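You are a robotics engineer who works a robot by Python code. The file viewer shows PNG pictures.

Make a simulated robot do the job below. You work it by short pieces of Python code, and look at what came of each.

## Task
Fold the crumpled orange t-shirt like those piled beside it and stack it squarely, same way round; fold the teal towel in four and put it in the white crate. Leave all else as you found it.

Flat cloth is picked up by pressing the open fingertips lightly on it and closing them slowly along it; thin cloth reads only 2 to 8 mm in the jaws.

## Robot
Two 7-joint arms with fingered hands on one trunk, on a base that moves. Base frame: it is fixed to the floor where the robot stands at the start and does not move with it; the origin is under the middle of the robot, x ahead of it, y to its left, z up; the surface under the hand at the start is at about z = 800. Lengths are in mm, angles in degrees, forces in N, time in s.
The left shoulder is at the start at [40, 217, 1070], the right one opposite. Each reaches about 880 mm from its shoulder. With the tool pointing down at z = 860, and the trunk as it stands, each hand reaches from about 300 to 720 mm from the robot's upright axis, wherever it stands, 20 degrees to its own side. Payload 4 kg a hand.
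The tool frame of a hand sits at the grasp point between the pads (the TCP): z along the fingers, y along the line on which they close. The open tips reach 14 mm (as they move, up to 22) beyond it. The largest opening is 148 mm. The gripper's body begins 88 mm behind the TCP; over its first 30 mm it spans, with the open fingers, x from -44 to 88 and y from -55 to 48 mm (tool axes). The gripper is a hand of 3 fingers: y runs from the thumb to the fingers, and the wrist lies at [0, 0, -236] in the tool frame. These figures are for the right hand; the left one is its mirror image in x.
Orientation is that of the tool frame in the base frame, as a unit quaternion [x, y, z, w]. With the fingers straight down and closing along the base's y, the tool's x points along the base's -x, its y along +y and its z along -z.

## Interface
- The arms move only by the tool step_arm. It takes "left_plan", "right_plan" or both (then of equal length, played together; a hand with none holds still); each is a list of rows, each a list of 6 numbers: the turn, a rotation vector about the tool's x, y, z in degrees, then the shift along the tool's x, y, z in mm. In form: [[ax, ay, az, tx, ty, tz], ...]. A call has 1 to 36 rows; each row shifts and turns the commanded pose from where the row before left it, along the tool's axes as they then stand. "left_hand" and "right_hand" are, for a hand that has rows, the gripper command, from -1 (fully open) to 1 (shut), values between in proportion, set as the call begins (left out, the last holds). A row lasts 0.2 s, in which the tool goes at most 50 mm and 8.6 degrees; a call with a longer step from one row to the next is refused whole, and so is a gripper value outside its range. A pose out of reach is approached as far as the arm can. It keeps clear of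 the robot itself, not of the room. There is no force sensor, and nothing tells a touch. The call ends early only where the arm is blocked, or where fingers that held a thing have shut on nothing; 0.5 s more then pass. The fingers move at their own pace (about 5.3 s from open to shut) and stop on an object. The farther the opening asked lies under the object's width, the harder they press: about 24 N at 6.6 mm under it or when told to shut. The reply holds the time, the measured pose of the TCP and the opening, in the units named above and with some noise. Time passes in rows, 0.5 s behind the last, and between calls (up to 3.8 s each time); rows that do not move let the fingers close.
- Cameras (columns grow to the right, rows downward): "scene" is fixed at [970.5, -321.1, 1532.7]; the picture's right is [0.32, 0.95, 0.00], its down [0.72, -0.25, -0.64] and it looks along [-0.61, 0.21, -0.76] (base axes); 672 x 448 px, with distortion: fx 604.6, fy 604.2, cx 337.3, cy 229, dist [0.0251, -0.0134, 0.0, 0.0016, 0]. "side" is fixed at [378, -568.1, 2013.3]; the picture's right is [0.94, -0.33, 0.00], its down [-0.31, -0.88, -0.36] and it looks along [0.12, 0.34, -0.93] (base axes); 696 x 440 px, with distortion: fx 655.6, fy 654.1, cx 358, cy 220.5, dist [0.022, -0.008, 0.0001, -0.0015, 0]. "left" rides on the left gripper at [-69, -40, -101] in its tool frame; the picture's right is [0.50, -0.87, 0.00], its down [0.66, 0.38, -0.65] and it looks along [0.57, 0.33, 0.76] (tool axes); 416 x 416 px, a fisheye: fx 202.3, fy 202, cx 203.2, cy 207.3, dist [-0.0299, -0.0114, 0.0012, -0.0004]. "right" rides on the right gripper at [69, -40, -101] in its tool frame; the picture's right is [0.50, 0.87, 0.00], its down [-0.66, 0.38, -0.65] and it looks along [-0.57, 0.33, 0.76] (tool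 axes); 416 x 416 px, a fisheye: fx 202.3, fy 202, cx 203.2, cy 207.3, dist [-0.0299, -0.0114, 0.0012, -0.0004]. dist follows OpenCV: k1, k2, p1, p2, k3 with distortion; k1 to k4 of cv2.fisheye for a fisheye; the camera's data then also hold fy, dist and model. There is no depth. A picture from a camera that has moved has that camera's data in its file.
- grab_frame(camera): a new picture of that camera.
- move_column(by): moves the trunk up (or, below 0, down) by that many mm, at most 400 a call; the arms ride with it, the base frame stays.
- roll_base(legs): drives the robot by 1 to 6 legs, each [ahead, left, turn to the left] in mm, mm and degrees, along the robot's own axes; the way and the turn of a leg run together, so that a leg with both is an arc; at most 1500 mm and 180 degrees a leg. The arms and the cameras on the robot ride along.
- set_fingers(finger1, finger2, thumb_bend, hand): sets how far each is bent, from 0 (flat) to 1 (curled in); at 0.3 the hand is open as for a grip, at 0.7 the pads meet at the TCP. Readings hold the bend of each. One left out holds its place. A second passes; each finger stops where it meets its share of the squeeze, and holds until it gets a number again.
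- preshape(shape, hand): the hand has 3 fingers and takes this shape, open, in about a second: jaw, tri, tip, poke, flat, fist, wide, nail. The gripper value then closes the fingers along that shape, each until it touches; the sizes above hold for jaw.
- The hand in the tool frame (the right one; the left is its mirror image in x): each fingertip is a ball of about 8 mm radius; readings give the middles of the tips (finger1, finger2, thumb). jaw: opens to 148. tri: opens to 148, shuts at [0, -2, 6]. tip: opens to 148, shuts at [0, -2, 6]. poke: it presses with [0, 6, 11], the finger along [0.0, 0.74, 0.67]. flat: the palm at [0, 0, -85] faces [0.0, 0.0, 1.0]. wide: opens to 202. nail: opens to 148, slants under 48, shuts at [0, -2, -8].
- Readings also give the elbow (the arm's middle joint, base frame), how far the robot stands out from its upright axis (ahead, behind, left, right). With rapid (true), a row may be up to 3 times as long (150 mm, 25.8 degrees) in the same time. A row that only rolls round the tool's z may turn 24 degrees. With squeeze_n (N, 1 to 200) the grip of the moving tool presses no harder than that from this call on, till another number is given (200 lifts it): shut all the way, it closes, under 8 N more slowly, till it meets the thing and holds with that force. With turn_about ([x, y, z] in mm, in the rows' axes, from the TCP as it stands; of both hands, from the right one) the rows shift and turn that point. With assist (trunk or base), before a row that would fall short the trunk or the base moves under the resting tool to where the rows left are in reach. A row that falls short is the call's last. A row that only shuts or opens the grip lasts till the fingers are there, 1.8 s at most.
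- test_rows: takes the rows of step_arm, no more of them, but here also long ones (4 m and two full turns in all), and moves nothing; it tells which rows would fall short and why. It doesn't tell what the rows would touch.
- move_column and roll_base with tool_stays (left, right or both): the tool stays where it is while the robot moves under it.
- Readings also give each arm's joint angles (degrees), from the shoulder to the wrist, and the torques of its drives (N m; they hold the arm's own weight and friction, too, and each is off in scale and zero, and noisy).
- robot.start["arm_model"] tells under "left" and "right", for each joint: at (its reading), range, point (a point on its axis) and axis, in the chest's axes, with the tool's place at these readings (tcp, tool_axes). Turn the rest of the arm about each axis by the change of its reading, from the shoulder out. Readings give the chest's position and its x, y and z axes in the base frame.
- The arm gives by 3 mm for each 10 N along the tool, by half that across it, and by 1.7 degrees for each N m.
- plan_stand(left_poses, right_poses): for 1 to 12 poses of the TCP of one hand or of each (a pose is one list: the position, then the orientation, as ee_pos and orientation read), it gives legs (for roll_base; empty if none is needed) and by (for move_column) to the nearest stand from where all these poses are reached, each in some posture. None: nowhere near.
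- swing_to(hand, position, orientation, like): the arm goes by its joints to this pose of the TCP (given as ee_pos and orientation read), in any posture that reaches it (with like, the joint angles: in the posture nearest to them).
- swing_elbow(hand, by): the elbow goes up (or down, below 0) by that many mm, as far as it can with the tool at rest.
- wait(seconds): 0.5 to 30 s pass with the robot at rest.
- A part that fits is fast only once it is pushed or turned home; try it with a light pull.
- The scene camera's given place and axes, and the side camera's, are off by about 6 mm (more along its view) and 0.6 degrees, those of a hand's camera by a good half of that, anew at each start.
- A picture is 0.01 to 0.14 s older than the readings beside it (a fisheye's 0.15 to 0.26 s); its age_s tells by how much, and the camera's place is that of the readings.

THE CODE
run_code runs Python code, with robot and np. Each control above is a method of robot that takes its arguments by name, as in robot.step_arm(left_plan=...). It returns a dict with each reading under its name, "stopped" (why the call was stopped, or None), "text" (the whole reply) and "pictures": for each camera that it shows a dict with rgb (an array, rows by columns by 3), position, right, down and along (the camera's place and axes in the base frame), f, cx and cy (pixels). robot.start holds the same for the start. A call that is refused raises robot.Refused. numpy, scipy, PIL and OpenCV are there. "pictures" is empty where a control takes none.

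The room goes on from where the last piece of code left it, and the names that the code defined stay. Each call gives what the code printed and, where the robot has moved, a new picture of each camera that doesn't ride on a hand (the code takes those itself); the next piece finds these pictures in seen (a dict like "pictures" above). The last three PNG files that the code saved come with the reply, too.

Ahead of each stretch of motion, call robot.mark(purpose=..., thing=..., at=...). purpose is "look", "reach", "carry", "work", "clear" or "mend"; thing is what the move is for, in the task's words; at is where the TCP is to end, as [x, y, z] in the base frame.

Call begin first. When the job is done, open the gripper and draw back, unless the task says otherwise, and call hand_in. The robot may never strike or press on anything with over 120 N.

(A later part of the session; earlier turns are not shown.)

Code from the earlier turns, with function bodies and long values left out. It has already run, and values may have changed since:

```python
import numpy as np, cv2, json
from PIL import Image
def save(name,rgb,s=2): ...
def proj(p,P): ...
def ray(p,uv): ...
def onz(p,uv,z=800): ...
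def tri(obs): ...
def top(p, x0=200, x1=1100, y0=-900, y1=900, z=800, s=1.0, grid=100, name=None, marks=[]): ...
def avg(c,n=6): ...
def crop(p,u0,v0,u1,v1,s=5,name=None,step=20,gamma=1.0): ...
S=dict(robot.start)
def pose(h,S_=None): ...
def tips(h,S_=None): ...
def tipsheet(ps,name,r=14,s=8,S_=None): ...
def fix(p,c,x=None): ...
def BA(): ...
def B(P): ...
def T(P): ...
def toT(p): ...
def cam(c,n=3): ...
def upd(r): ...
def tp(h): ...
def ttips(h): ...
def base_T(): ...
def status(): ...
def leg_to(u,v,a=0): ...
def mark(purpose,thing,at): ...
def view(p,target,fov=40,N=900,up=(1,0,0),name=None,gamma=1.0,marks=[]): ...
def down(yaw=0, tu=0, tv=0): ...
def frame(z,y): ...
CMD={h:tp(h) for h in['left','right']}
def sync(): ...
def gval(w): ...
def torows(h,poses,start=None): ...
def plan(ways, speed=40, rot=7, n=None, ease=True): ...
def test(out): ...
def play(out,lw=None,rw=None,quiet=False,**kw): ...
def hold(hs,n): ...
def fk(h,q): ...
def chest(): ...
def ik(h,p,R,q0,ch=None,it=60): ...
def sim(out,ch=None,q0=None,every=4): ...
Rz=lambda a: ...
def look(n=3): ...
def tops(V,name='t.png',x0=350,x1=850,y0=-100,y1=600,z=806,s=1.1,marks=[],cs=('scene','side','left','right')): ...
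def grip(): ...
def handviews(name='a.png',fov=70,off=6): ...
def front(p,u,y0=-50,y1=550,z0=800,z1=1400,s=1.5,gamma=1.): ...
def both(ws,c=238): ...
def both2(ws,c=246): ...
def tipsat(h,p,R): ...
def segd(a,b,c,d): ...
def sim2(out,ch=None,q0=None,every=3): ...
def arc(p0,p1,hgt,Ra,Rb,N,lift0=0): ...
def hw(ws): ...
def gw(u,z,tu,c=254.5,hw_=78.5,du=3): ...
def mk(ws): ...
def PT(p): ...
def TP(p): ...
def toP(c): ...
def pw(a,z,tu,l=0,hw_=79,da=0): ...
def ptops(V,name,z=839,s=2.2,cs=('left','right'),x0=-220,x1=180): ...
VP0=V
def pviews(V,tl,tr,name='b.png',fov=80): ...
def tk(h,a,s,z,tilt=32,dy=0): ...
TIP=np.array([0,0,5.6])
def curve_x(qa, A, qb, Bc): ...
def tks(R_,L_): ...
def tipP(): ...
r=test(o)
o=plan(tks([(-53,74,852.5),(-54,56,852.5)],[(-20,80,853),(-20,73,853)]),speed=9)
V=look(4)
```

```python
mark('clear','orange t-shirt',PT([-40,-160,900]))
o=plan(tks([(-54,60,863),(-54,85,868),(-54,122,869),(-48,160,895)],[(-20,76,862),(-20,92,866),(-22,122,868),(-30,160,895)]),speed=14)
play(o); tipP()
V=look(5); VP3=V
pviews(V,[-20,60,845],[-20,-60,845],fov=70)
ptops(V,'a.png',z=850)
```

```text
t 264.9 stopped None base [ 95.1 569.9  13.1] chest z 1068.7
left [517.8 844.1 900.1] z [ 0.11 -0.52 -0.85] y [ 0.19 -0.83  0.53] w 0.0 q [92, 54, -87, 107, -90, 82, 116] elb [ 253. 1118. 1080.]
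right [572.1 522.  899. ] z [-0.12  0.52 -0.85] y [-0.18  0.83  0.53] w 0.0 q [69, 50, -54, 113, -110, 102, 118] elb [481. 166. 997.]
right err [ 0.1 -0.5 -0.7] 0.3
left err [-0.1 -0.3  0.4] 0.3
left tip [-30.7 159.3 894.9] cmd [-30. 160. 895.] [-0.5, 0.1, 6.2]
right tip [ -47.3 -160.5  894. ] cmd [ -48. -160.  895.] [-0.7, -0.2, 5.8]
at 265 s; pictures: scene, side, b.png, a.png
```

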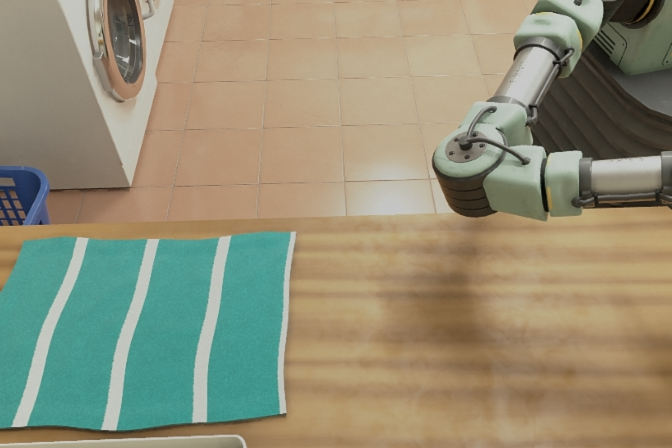

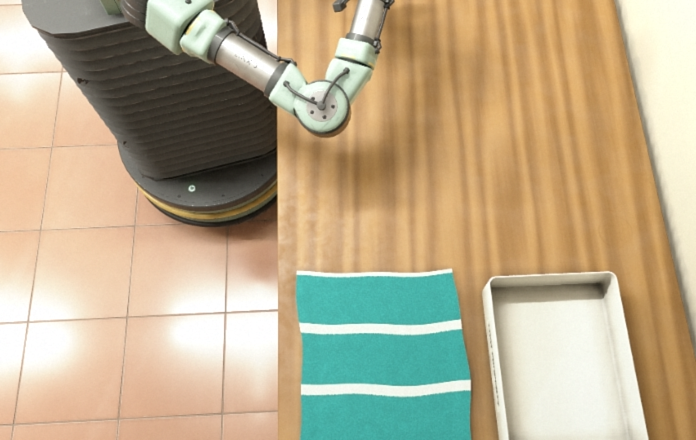

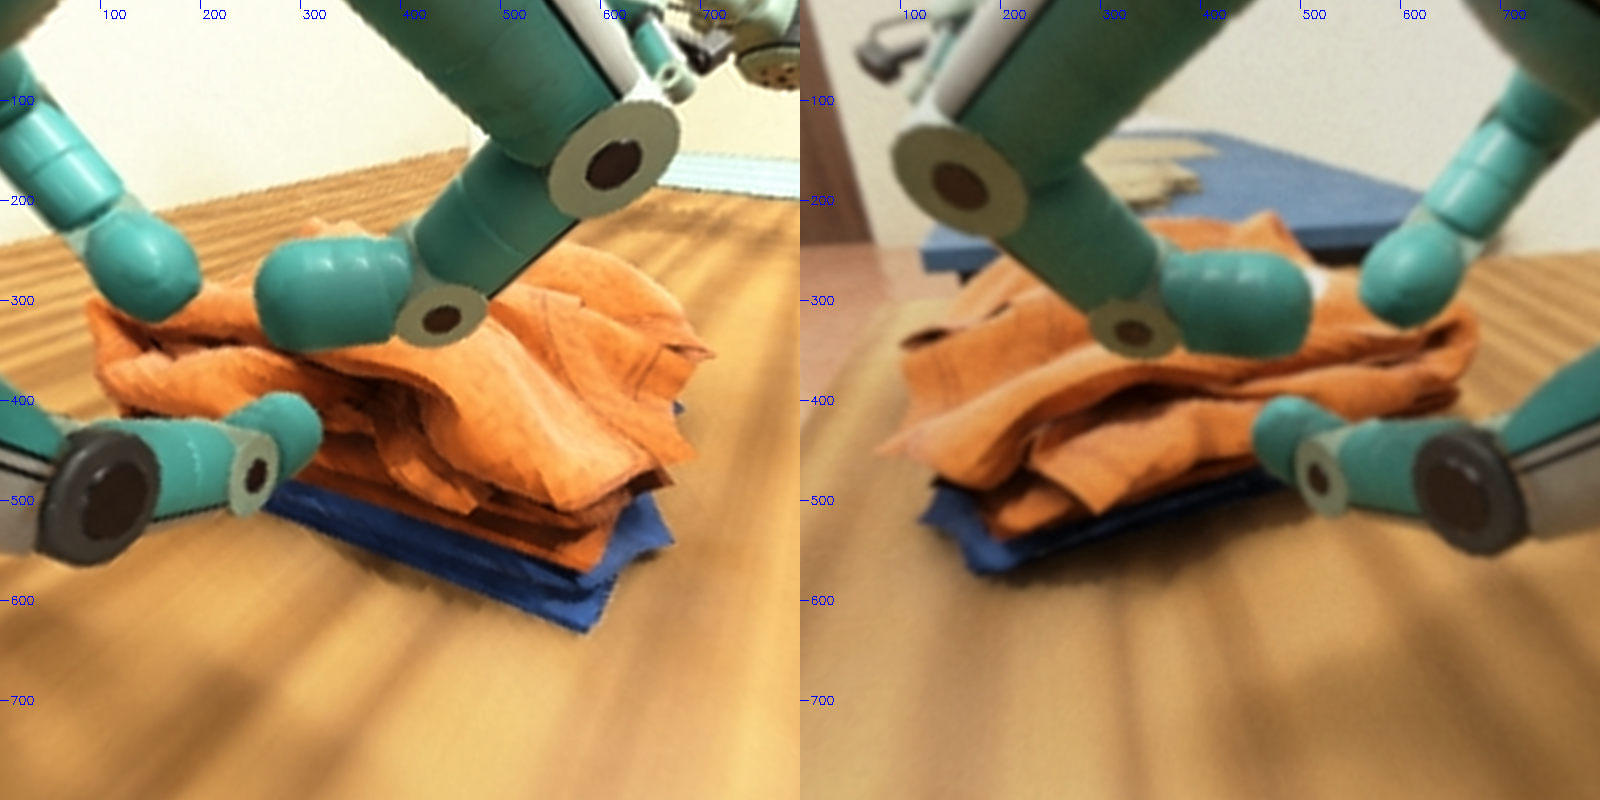

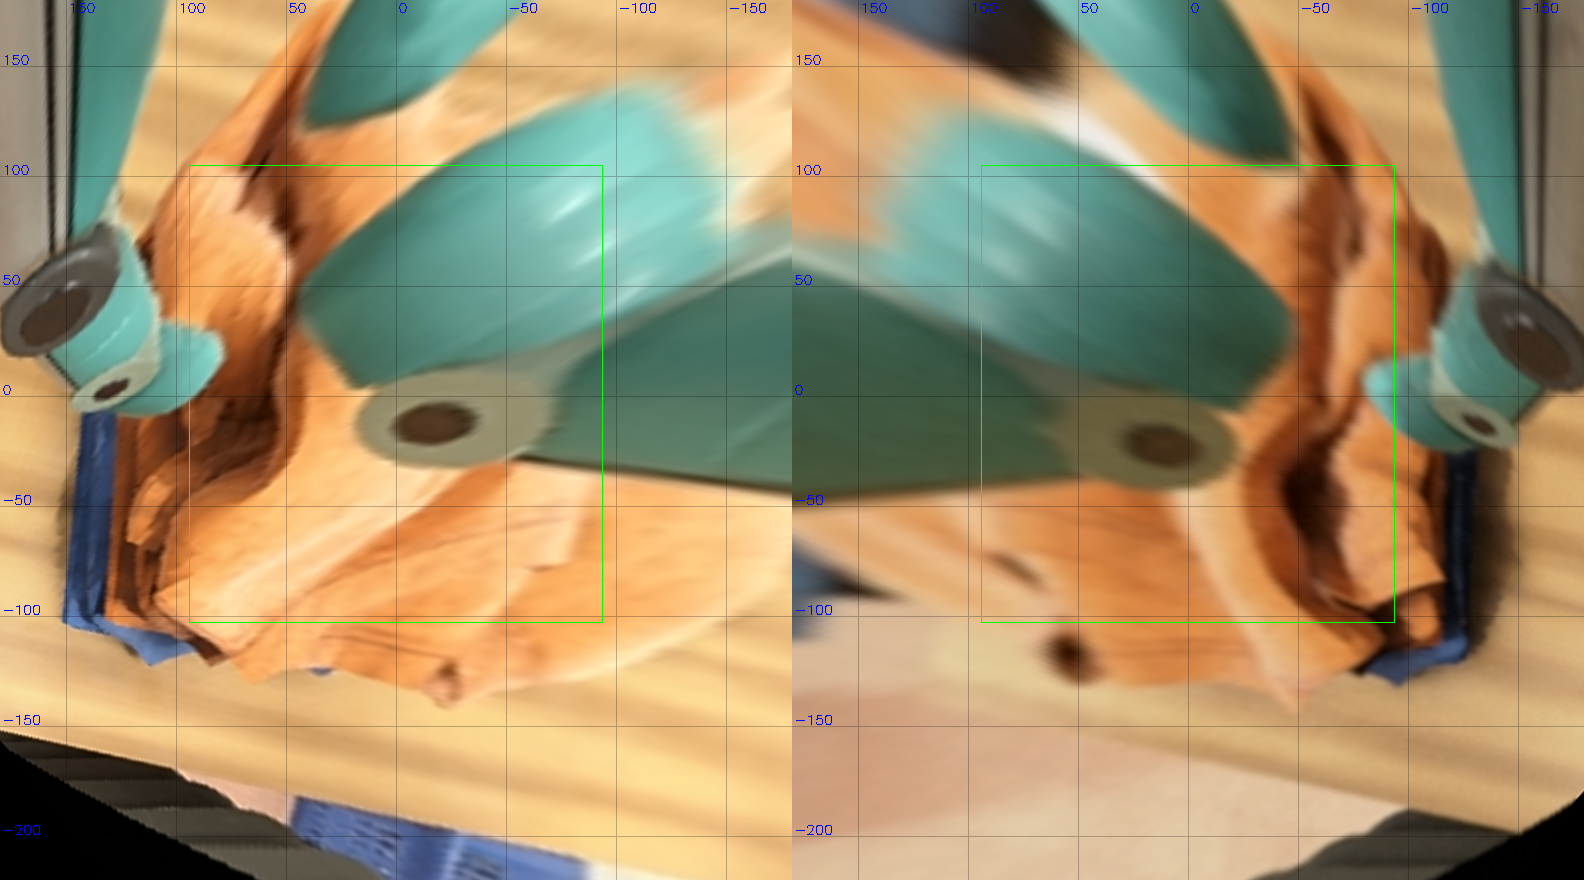

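```python
mark('reach','orange t-shirt',PT([-40,-50,880]))
o=plan(tks([(-46,140,935,28),(-45,95,965,22)],[(-34,140,935,28),(-40,95,965,22)]),speed=22)
r=test(o); sim2(o)
play(o); tipP()
V=look(5); VP4=V
pviews(V,[0,0,860],[0,0,860],fov=70)
ptops(V,'a.png',z=870)
print([TP(V[h]['position']).round() for h in CMD])
```

```text
6 rows: every row is in reach
left fingertips at the last pose, as now bent (base frame): [[712.0, 593.0, 1004.0], [745.0, 591.0, 1005.0], [728.0, 587.0, 965.0]]
right fingertips at the last pose, as now bent (base frame): [[692.0, 393.0, 1003.0], [724.0, 391.0, 1003.0], [708.0, 398.0, 964.0]]
2 d 280 2 2  l [99, 49, -87, 107, -93, 88, 121] e0 elb [280, 1101, 1112] r [79, 45, -58, 111, -113, 110, 122] e0 elb [508, 202, 1032]
5 d 194 2 2  l [104, 41, -88, 106, -95, 93, 128] e0 elb [317, 1068, 1144] r [87, 36, -62, 108, -116, 116, 126] e0 elb [532, 254, 1067]
t 266.6 stopped None base [ 95.1 569.9  13.1] chest z 1068.7
left [522.6 777.4 970.8] z [ 0.08 -0.36 -0.93] y [ 0.2  -0.91  0.37] w 0.0 q [105, 41, -87, 108, -96, 93, 129] elb [ 316. 1068. 1145.]
right [560.4 586.6 969.7] z [-0.08  0.37 -0.93] y [-0.2   0.9   0.38] w 0.0 q [87, 36, -62, 109, -116, 116, 127] elb [ 533.  252. 1067.]
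right err [-0.1 -0.8 -0.5] 0.3
left err [-0.  -0.5  0.6] 0.2
left tip [-40.6  94.2 965.1] cmd [-40.  95. 965.] [-0.5, 0.1, 6.2]
right tip [-44.5 -95.8 964.3] cmd [-45. -95. 965.] [-0.7, -0.2, 5.8]
[array([-105.,  170., 1050.]), array([-113., -172., 1050.])]
at 267 s; pictures: scene, side, b.png, a.png
```

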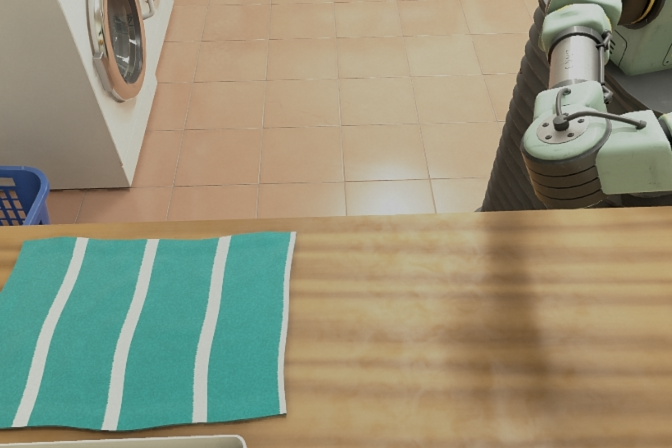

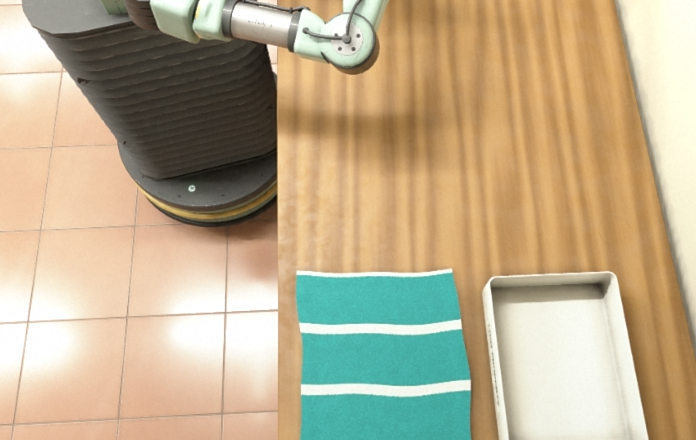

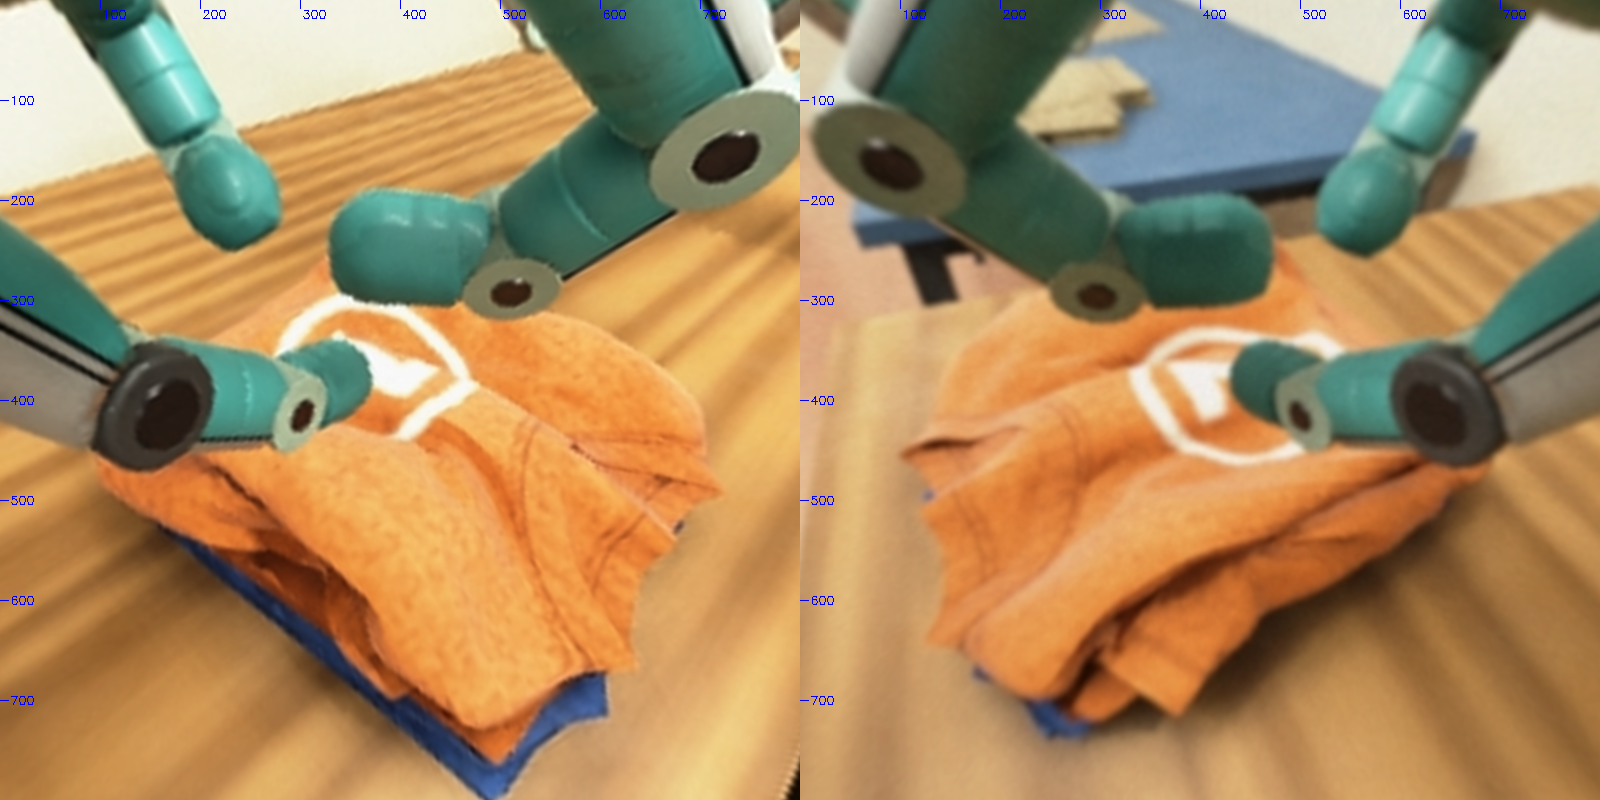

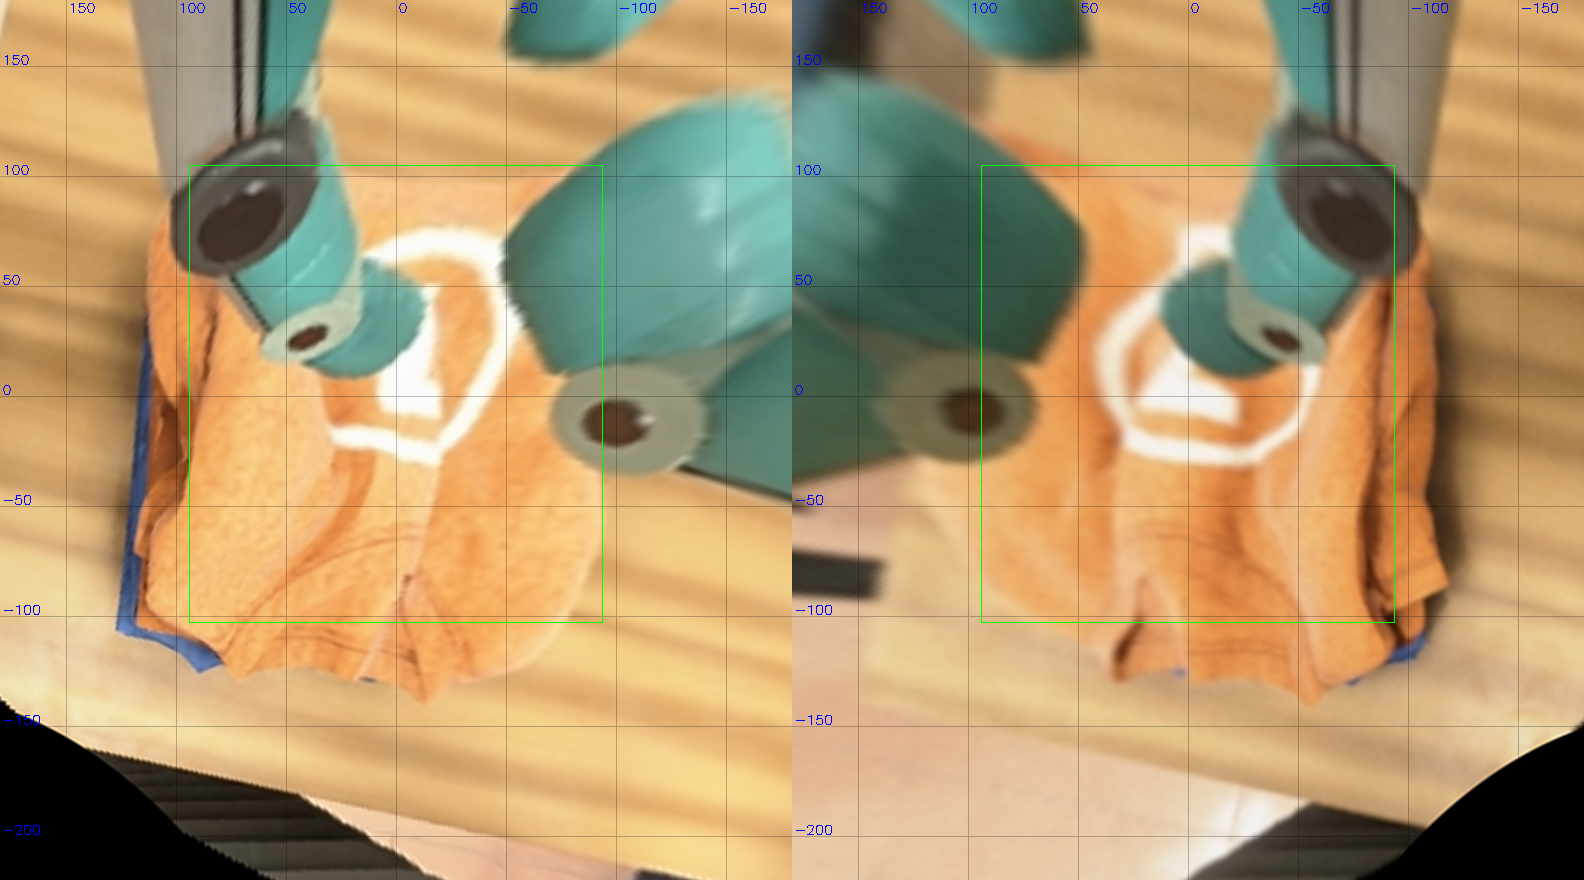

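```python
mark('work','orange t-shirt',PT([-45,-88,868]))
o=plan(tks([(-50,58,915,26),(-52,52,880,28),(-53,60,868,28),(-54,76,864,28),(-54,84,864,28)],[(-36,66,915,26),(-32,62,882,28),(-32,67,869,28),(-32,78,864,28),(-32,83,864,28)]),speed=16)
r=test(o); sim2(o)
play(o); tipP()
V=look(3)
pviews(V,[-30,60,860],[-40,-60,860],fov=95,name='c.png')
mark('clear','orange t-shirt',PT([-45,-110,985]))
o=plan(tks([(-54,86,890,28),(-60,110,985,15)],[(-32,85,890,28),(-55,110,985,15)]),speed=26)
play(o)
V=look(5); VP5=V
pviews(V,[0,0,860],[0,0,860],fov=65)
ptops(V,'a.png',z=865)
print([TP(V[h]['position']).round() for h in CMD])
```

```text
10 rows: every row is in reach
left fingertips at the last pose, as now bent (base frame): [[720.0, 585.0, 902.0], [753.0, 583.0, 903.0], [735.0, 574.0, 864.0]]
right fingertips at the last pose, as now bent (base frame): [[683.0, 402.0, 901.0], [715.0, 399.0, 901.0], [700.0, 410.0, 863.0]]
2 d 146 2 2  l [99, 39, -87, 108, -97, 87, 132] e0 elb [328, 1064, 1120] r [82, 34, -61, 110, -118, 111, 131] e0 elb [535, 267, 1038]
5 d 123 2 2  l [94, 40, -87, 108, -99, 81, 133] e0 elb [331, 1065, 1089] r [75, 34, -61, 113, -121, 105, 133] e0 elb [530, 267, 1000]
8 d 161 2 2  l [90, 42, -88, 109, -100, 78, 131] e0 elb [319, 1076, 1069] r [70, 38, -61, 114, -121, 102, 131] e0 elb [515, 239, 980]
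9 d 174 2 2  l [90, 43, -88, 109, -99, 78, 131] e0 elb [316, 1079, 1069] r [70, 39, -60, 114, -121, 102, 130] e0 elb [513, 233, 980]
t 269.1 stopped None base [ 95.1 569.9  13.1] chest z 1068.7
left [532.9 767.6 869.1] z [ 0.1  -0.45 -0.88] y [ 0.19 -0.86  0.47] w 0.0 q [90, 43, -88, 110, -100, 79, 132] elb [ 315. 1079. 1069.]
right [549.1 595.5 868.2] z [-0.11  0.46 -0.88] y [-0.19  0.86  0.47] w 0.0 q [70, 39, -60, 115, -120, 102, 131] elb [513. 231. 980.]
right err [-0.3 -0.1 -0.7] 0.2
left err [-0.  -0.9  0.2] 0.3
left tip [-32.7  81.8 863.7] cmd [-32.  83. 864.] [-0.5, 0.1, 6.2]
right tip [-53.6 -84.1 863. ] cmd [-54. -84. 864.] [-0.7, -0.2, 5.8]
t 271.5 stopped None base [ 95.1 569.9  13.1] chest z 1070.5
left [505.  788.3 990.7] z [ 0.06 -0.25 -0.97] y [ 0.21 -0.94  0.26] w 0.0 q [110, 40, -90, 109, -97, 100, 129] elb [ 313. 1061. 1176.]
right [548.9 569.4 989.9] z [-0.06  0.25 -0.97] y [-0.21  0.94  0.26] w 0.0 q [94, 36, -66, 110, -116, 122, 127] elb [ 532.  256. 1104.]
right err [-0.  -0.7 -0.5] 0.2
left err [ 0.2 -0.3  0.3] 0.1
[array([-120.,  174., 1078.]), array([-128., -176., 1079.])]
at 272 s; pictures: scene, side, c.png, b.png, a.png
```

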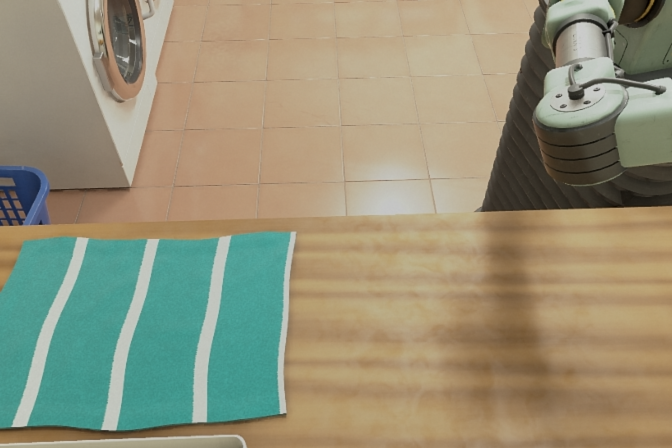

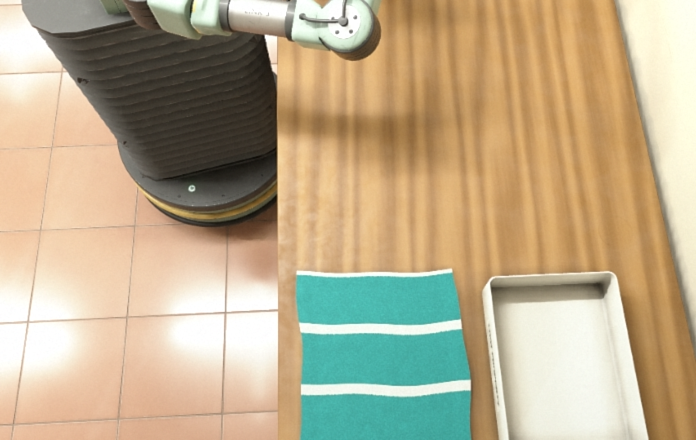

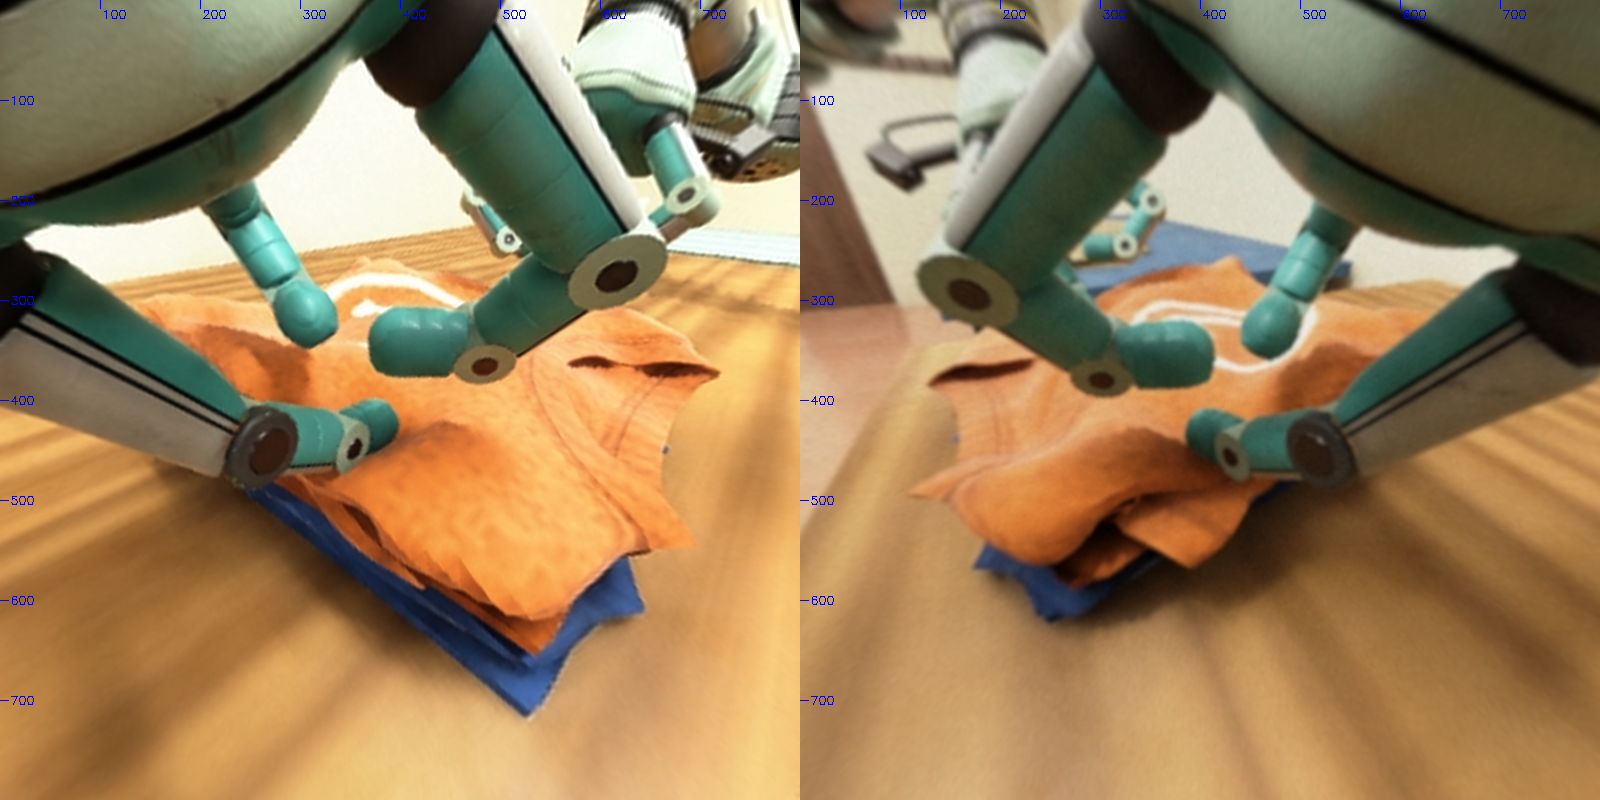

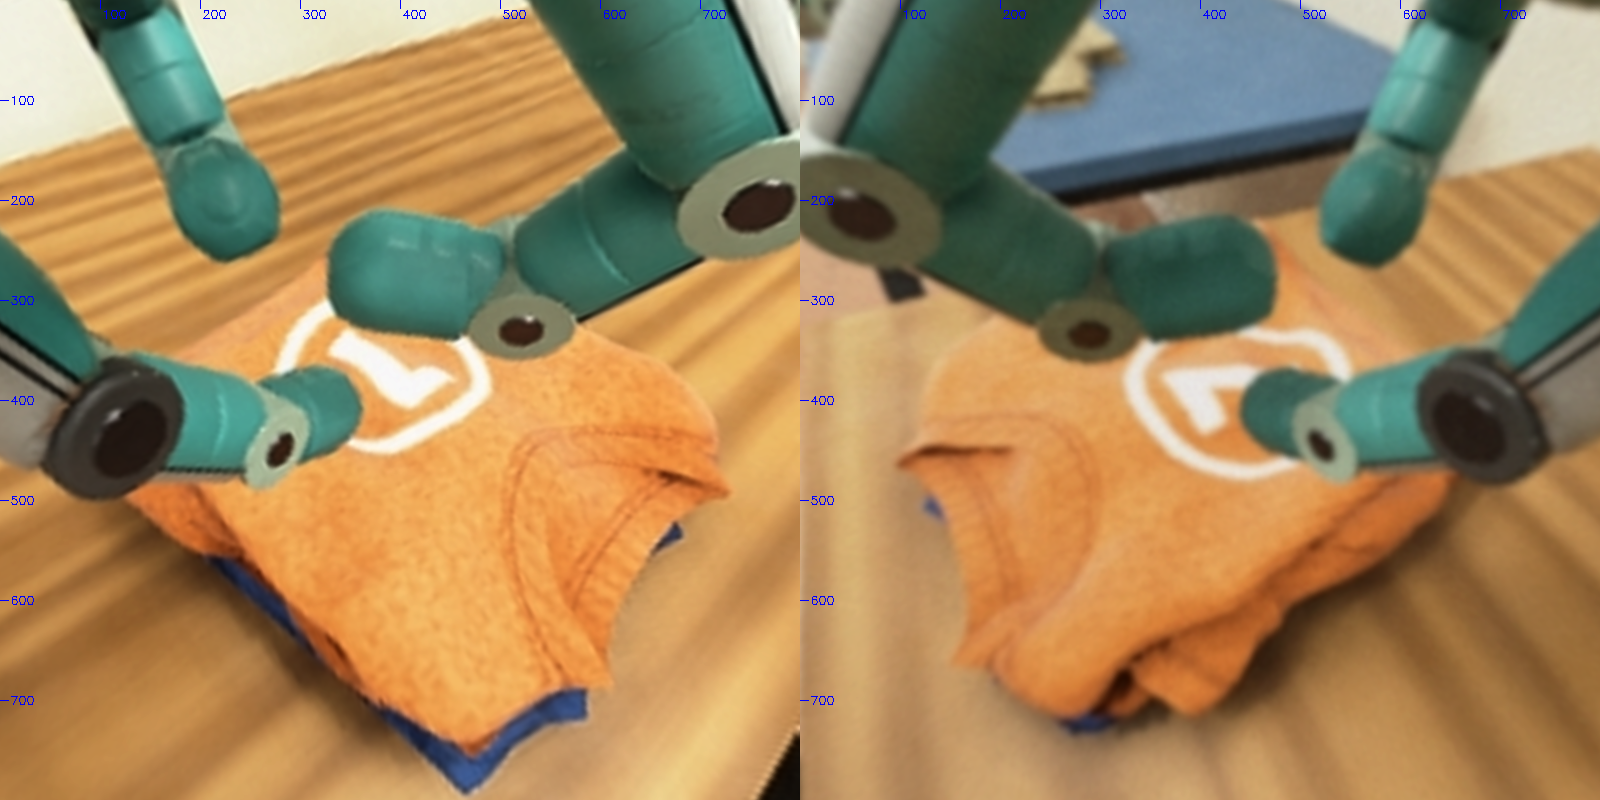

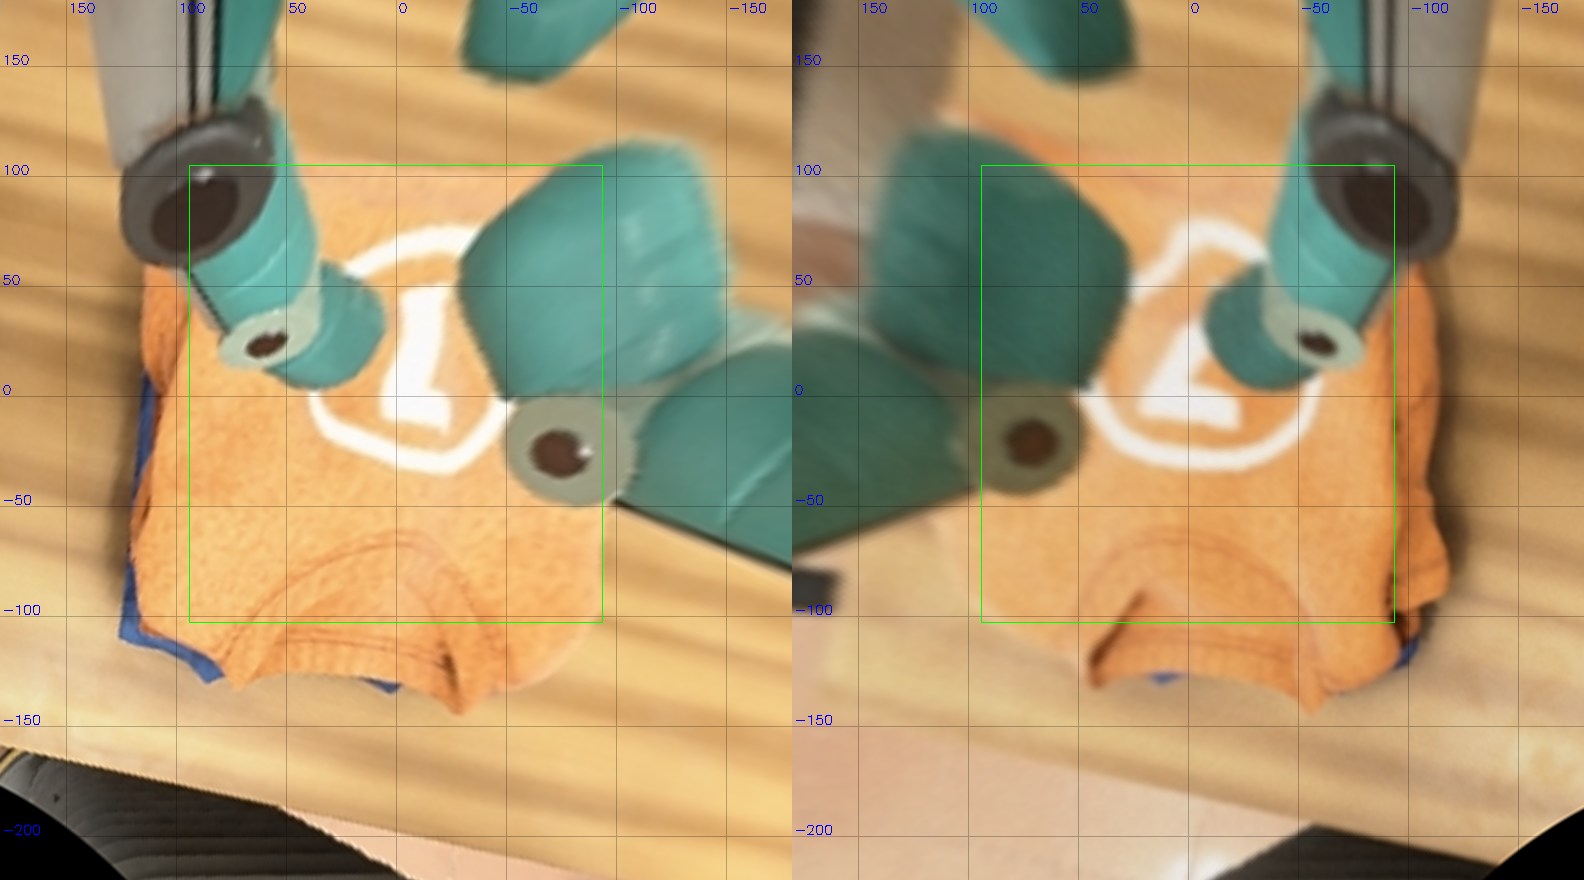

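```python
V=look(6)
tops(V,'a.png',350,1100,-600,0,806,1.4,cs=('scene','side'))
crop(V['side'],440,250,696,440,5,'b.png')
a=view(VP0['left'],[300,-700,200],fov=40,N=700,up=(0,0,1)); 
b=view(V['scene'],onz(V['scene'],(60,190),0)[0] if np.ndim(onz(V['scene'],(60,190),0))>1 else onz(V['scene'],(60,190),0),fov=20,N=700,up=(0,0,1))
qBa,qBb=a,b
Image.fromarray(np.hstack([a['im'],b['im']])).save('c.png')
print(V['scene']['position'],V['side']['position'])
for uv in [(130,186),(157,85),(50,190)]: print(uv,onz(V['scene'],uv,0))
for z in (0,200,300,400): print(z,onz(V['scene'],(48,178),z),onz(V['scene'],(48,222),z))
```

```text
[1023.71447598  -21.54353059 1535.41090228] [ 526.60718913 -432.24399768 2009.76149642]
(130, 186) [[-483.67925312 -709.78482822    0.        ]]
(157, 85) [[-1062.71313696  -706.66192542     0.        ]]
(50, 190) [[-4.73578134e+02 -9.85128068e+02 -2.27373675e-13]]
0 [[ -533.28966014 -1008.23918865     0.        ]] [[-324.92334175 -951.61024638    0.        ]]
200 [[-330.47696241 -879.71389856  200.        ]] [[-149.25208453 -830.46134554  200.        ]]
300 [[-229.07061354 -815.45125352  300.        ]] [[ -61.41645593 -769.88689511  300.        ]]
400 [[-127.66426467 -751.18860848  400.        ]] [[  26.41917268 -709.31244469  400.        ]]
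at 272 s; pictures: a.png, b.png, c.png
```

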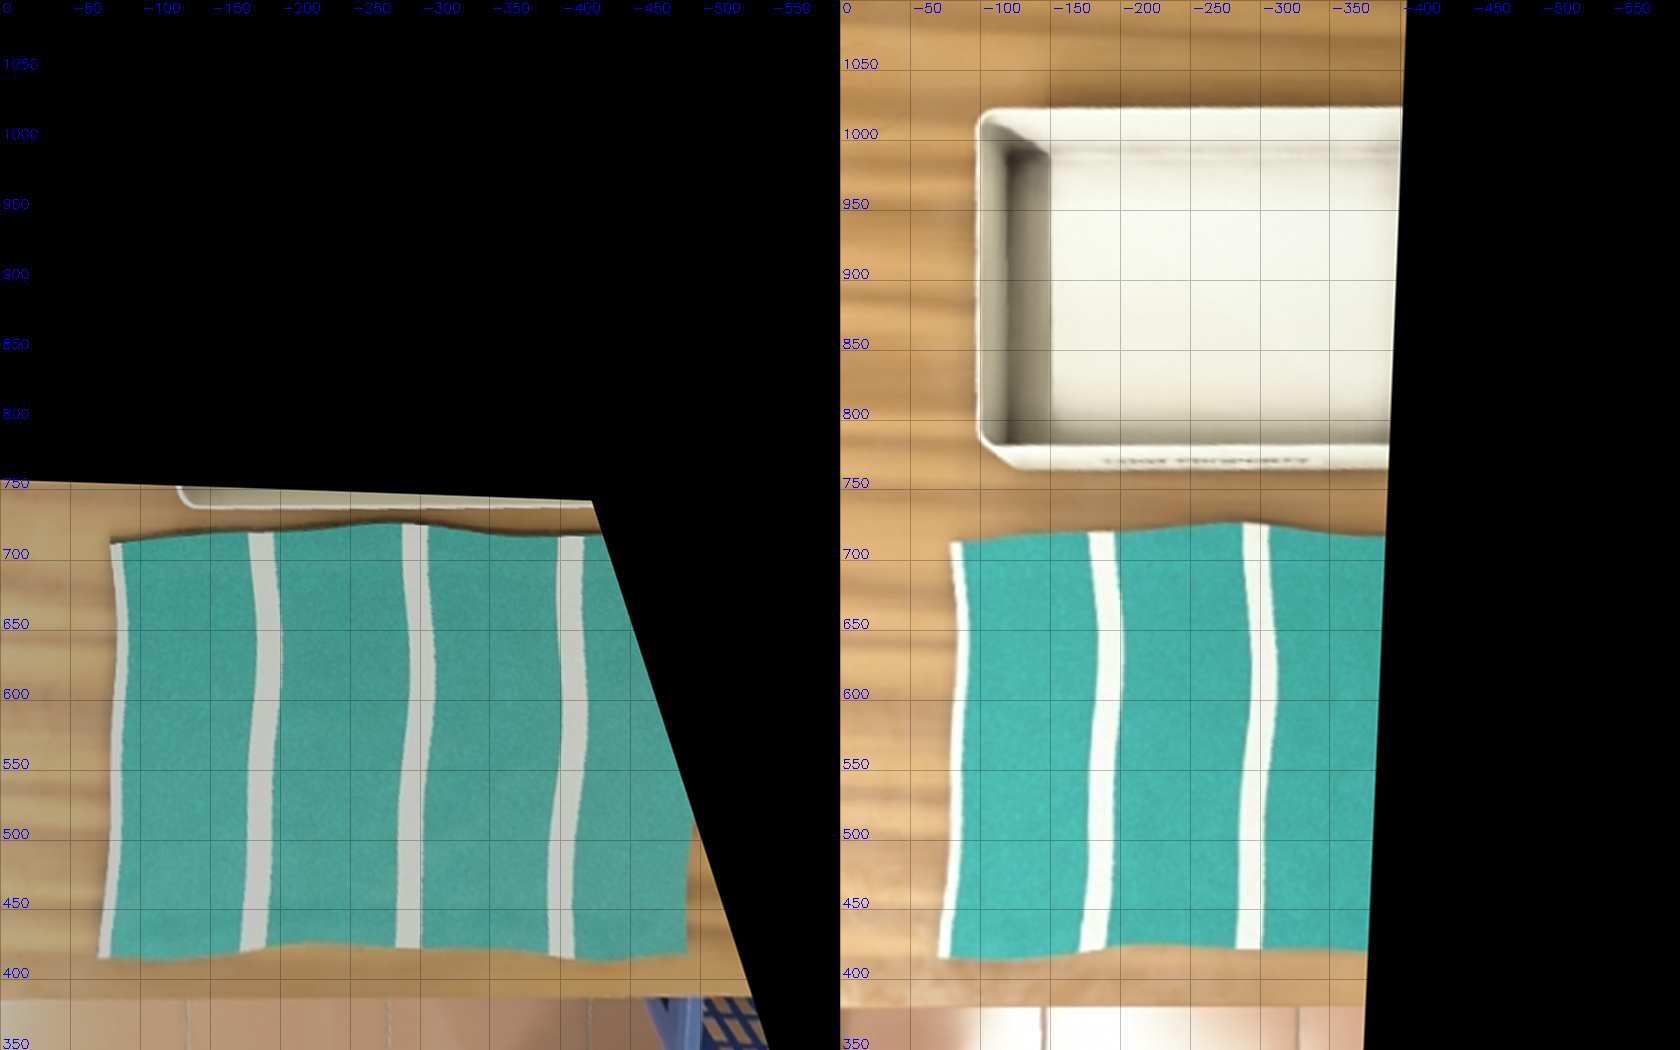

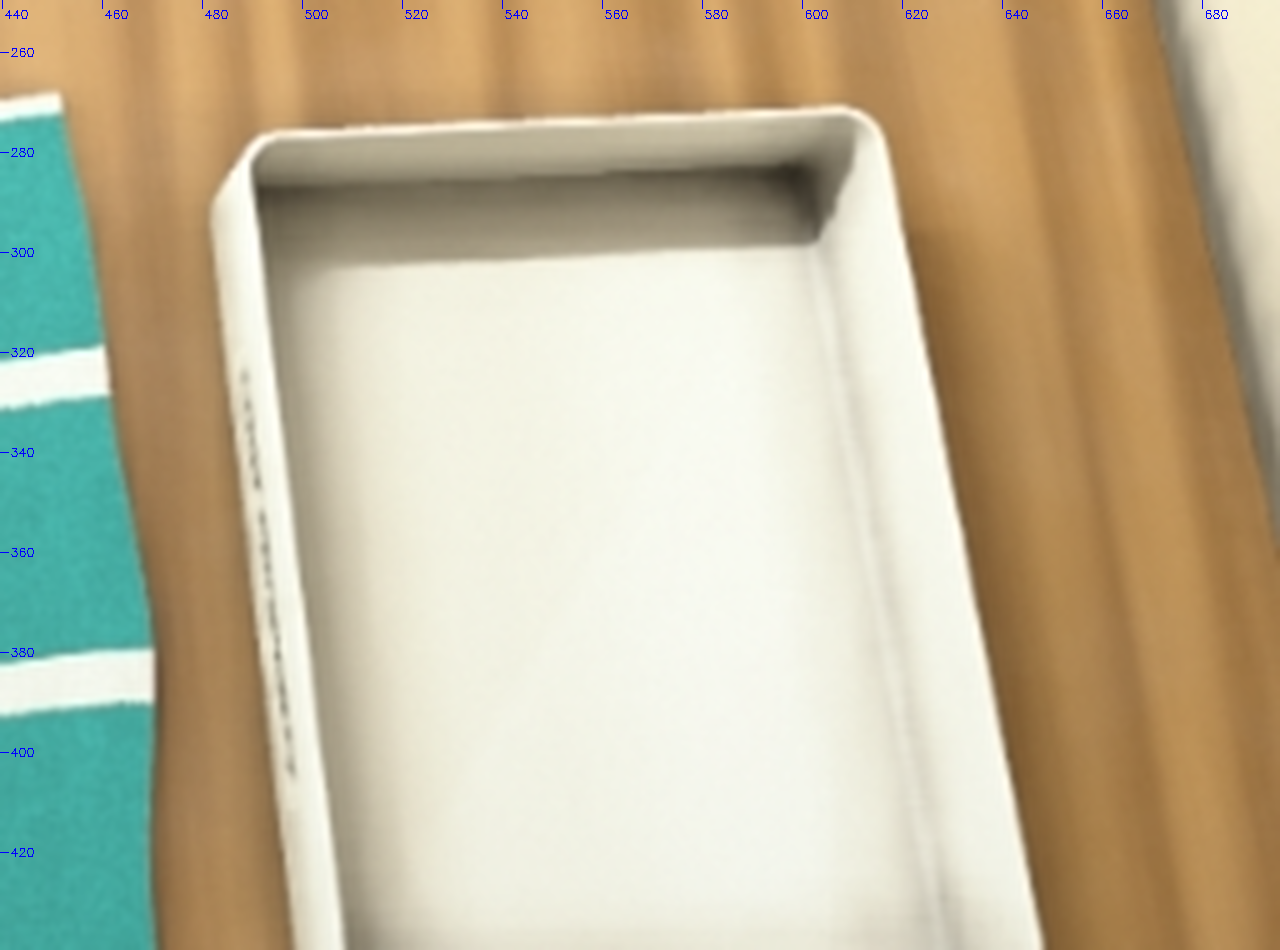

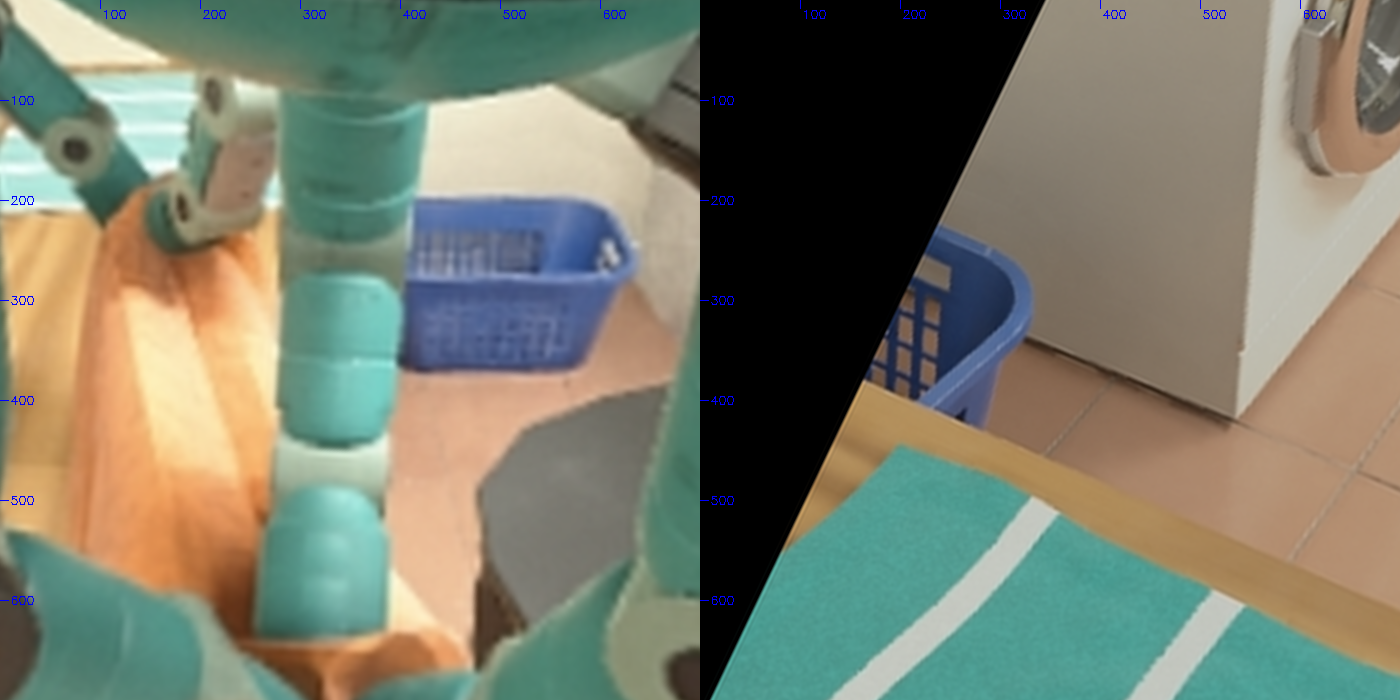

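```python
for h in ('right','left'): upd(robot.preshape(shape='jaw',hand=h))
V=look(5); VP6=V
pviews(V,[0,0,860],[0,0,860],fov=60)
ptops(V,'a.png',z=862)
mark('reach','teal towel',[700,-480,815])
b=base_T()
l1=leg_to(88,440,0)
legs=[l1,[4.0,-640.0,0.0]]
print(legs)
r=upd(robot.roll_base(legs=legs)); print(r['stopped']); sync(); status()
V=look(4); VT0=V
tops(V,'c.png',350,1050,-600,0,806,1.3,cs=('left','right'))
```

```text
[[-21.95707047171895, -128.48499039401196, -13.100000000000001], [4.0, -640.0, 0.0]]
None
t 277.9 stopped None base [ 103.5 -197.9    1.1] chest z 1070.5
left [547.5 -68.  990.5] z [ 0.   -0.26 -0.97] y [ 0.01 -0.97  0.26] w 147.4 q [110, 40, -90, 109, -97, 100, 129] elb [ 417.  237. 1176.]
right [ 545.1 -291.3  990.1] z [-0.    0.26 -0.97] y [-0.01  0.97  0.26] w 147.2 q [94, 36, -66, 110, -116, 122, 127] elb [ 464. -596. 1104.]
at 278 s; pictures: scene, side, b.png, a.png, c.png
```

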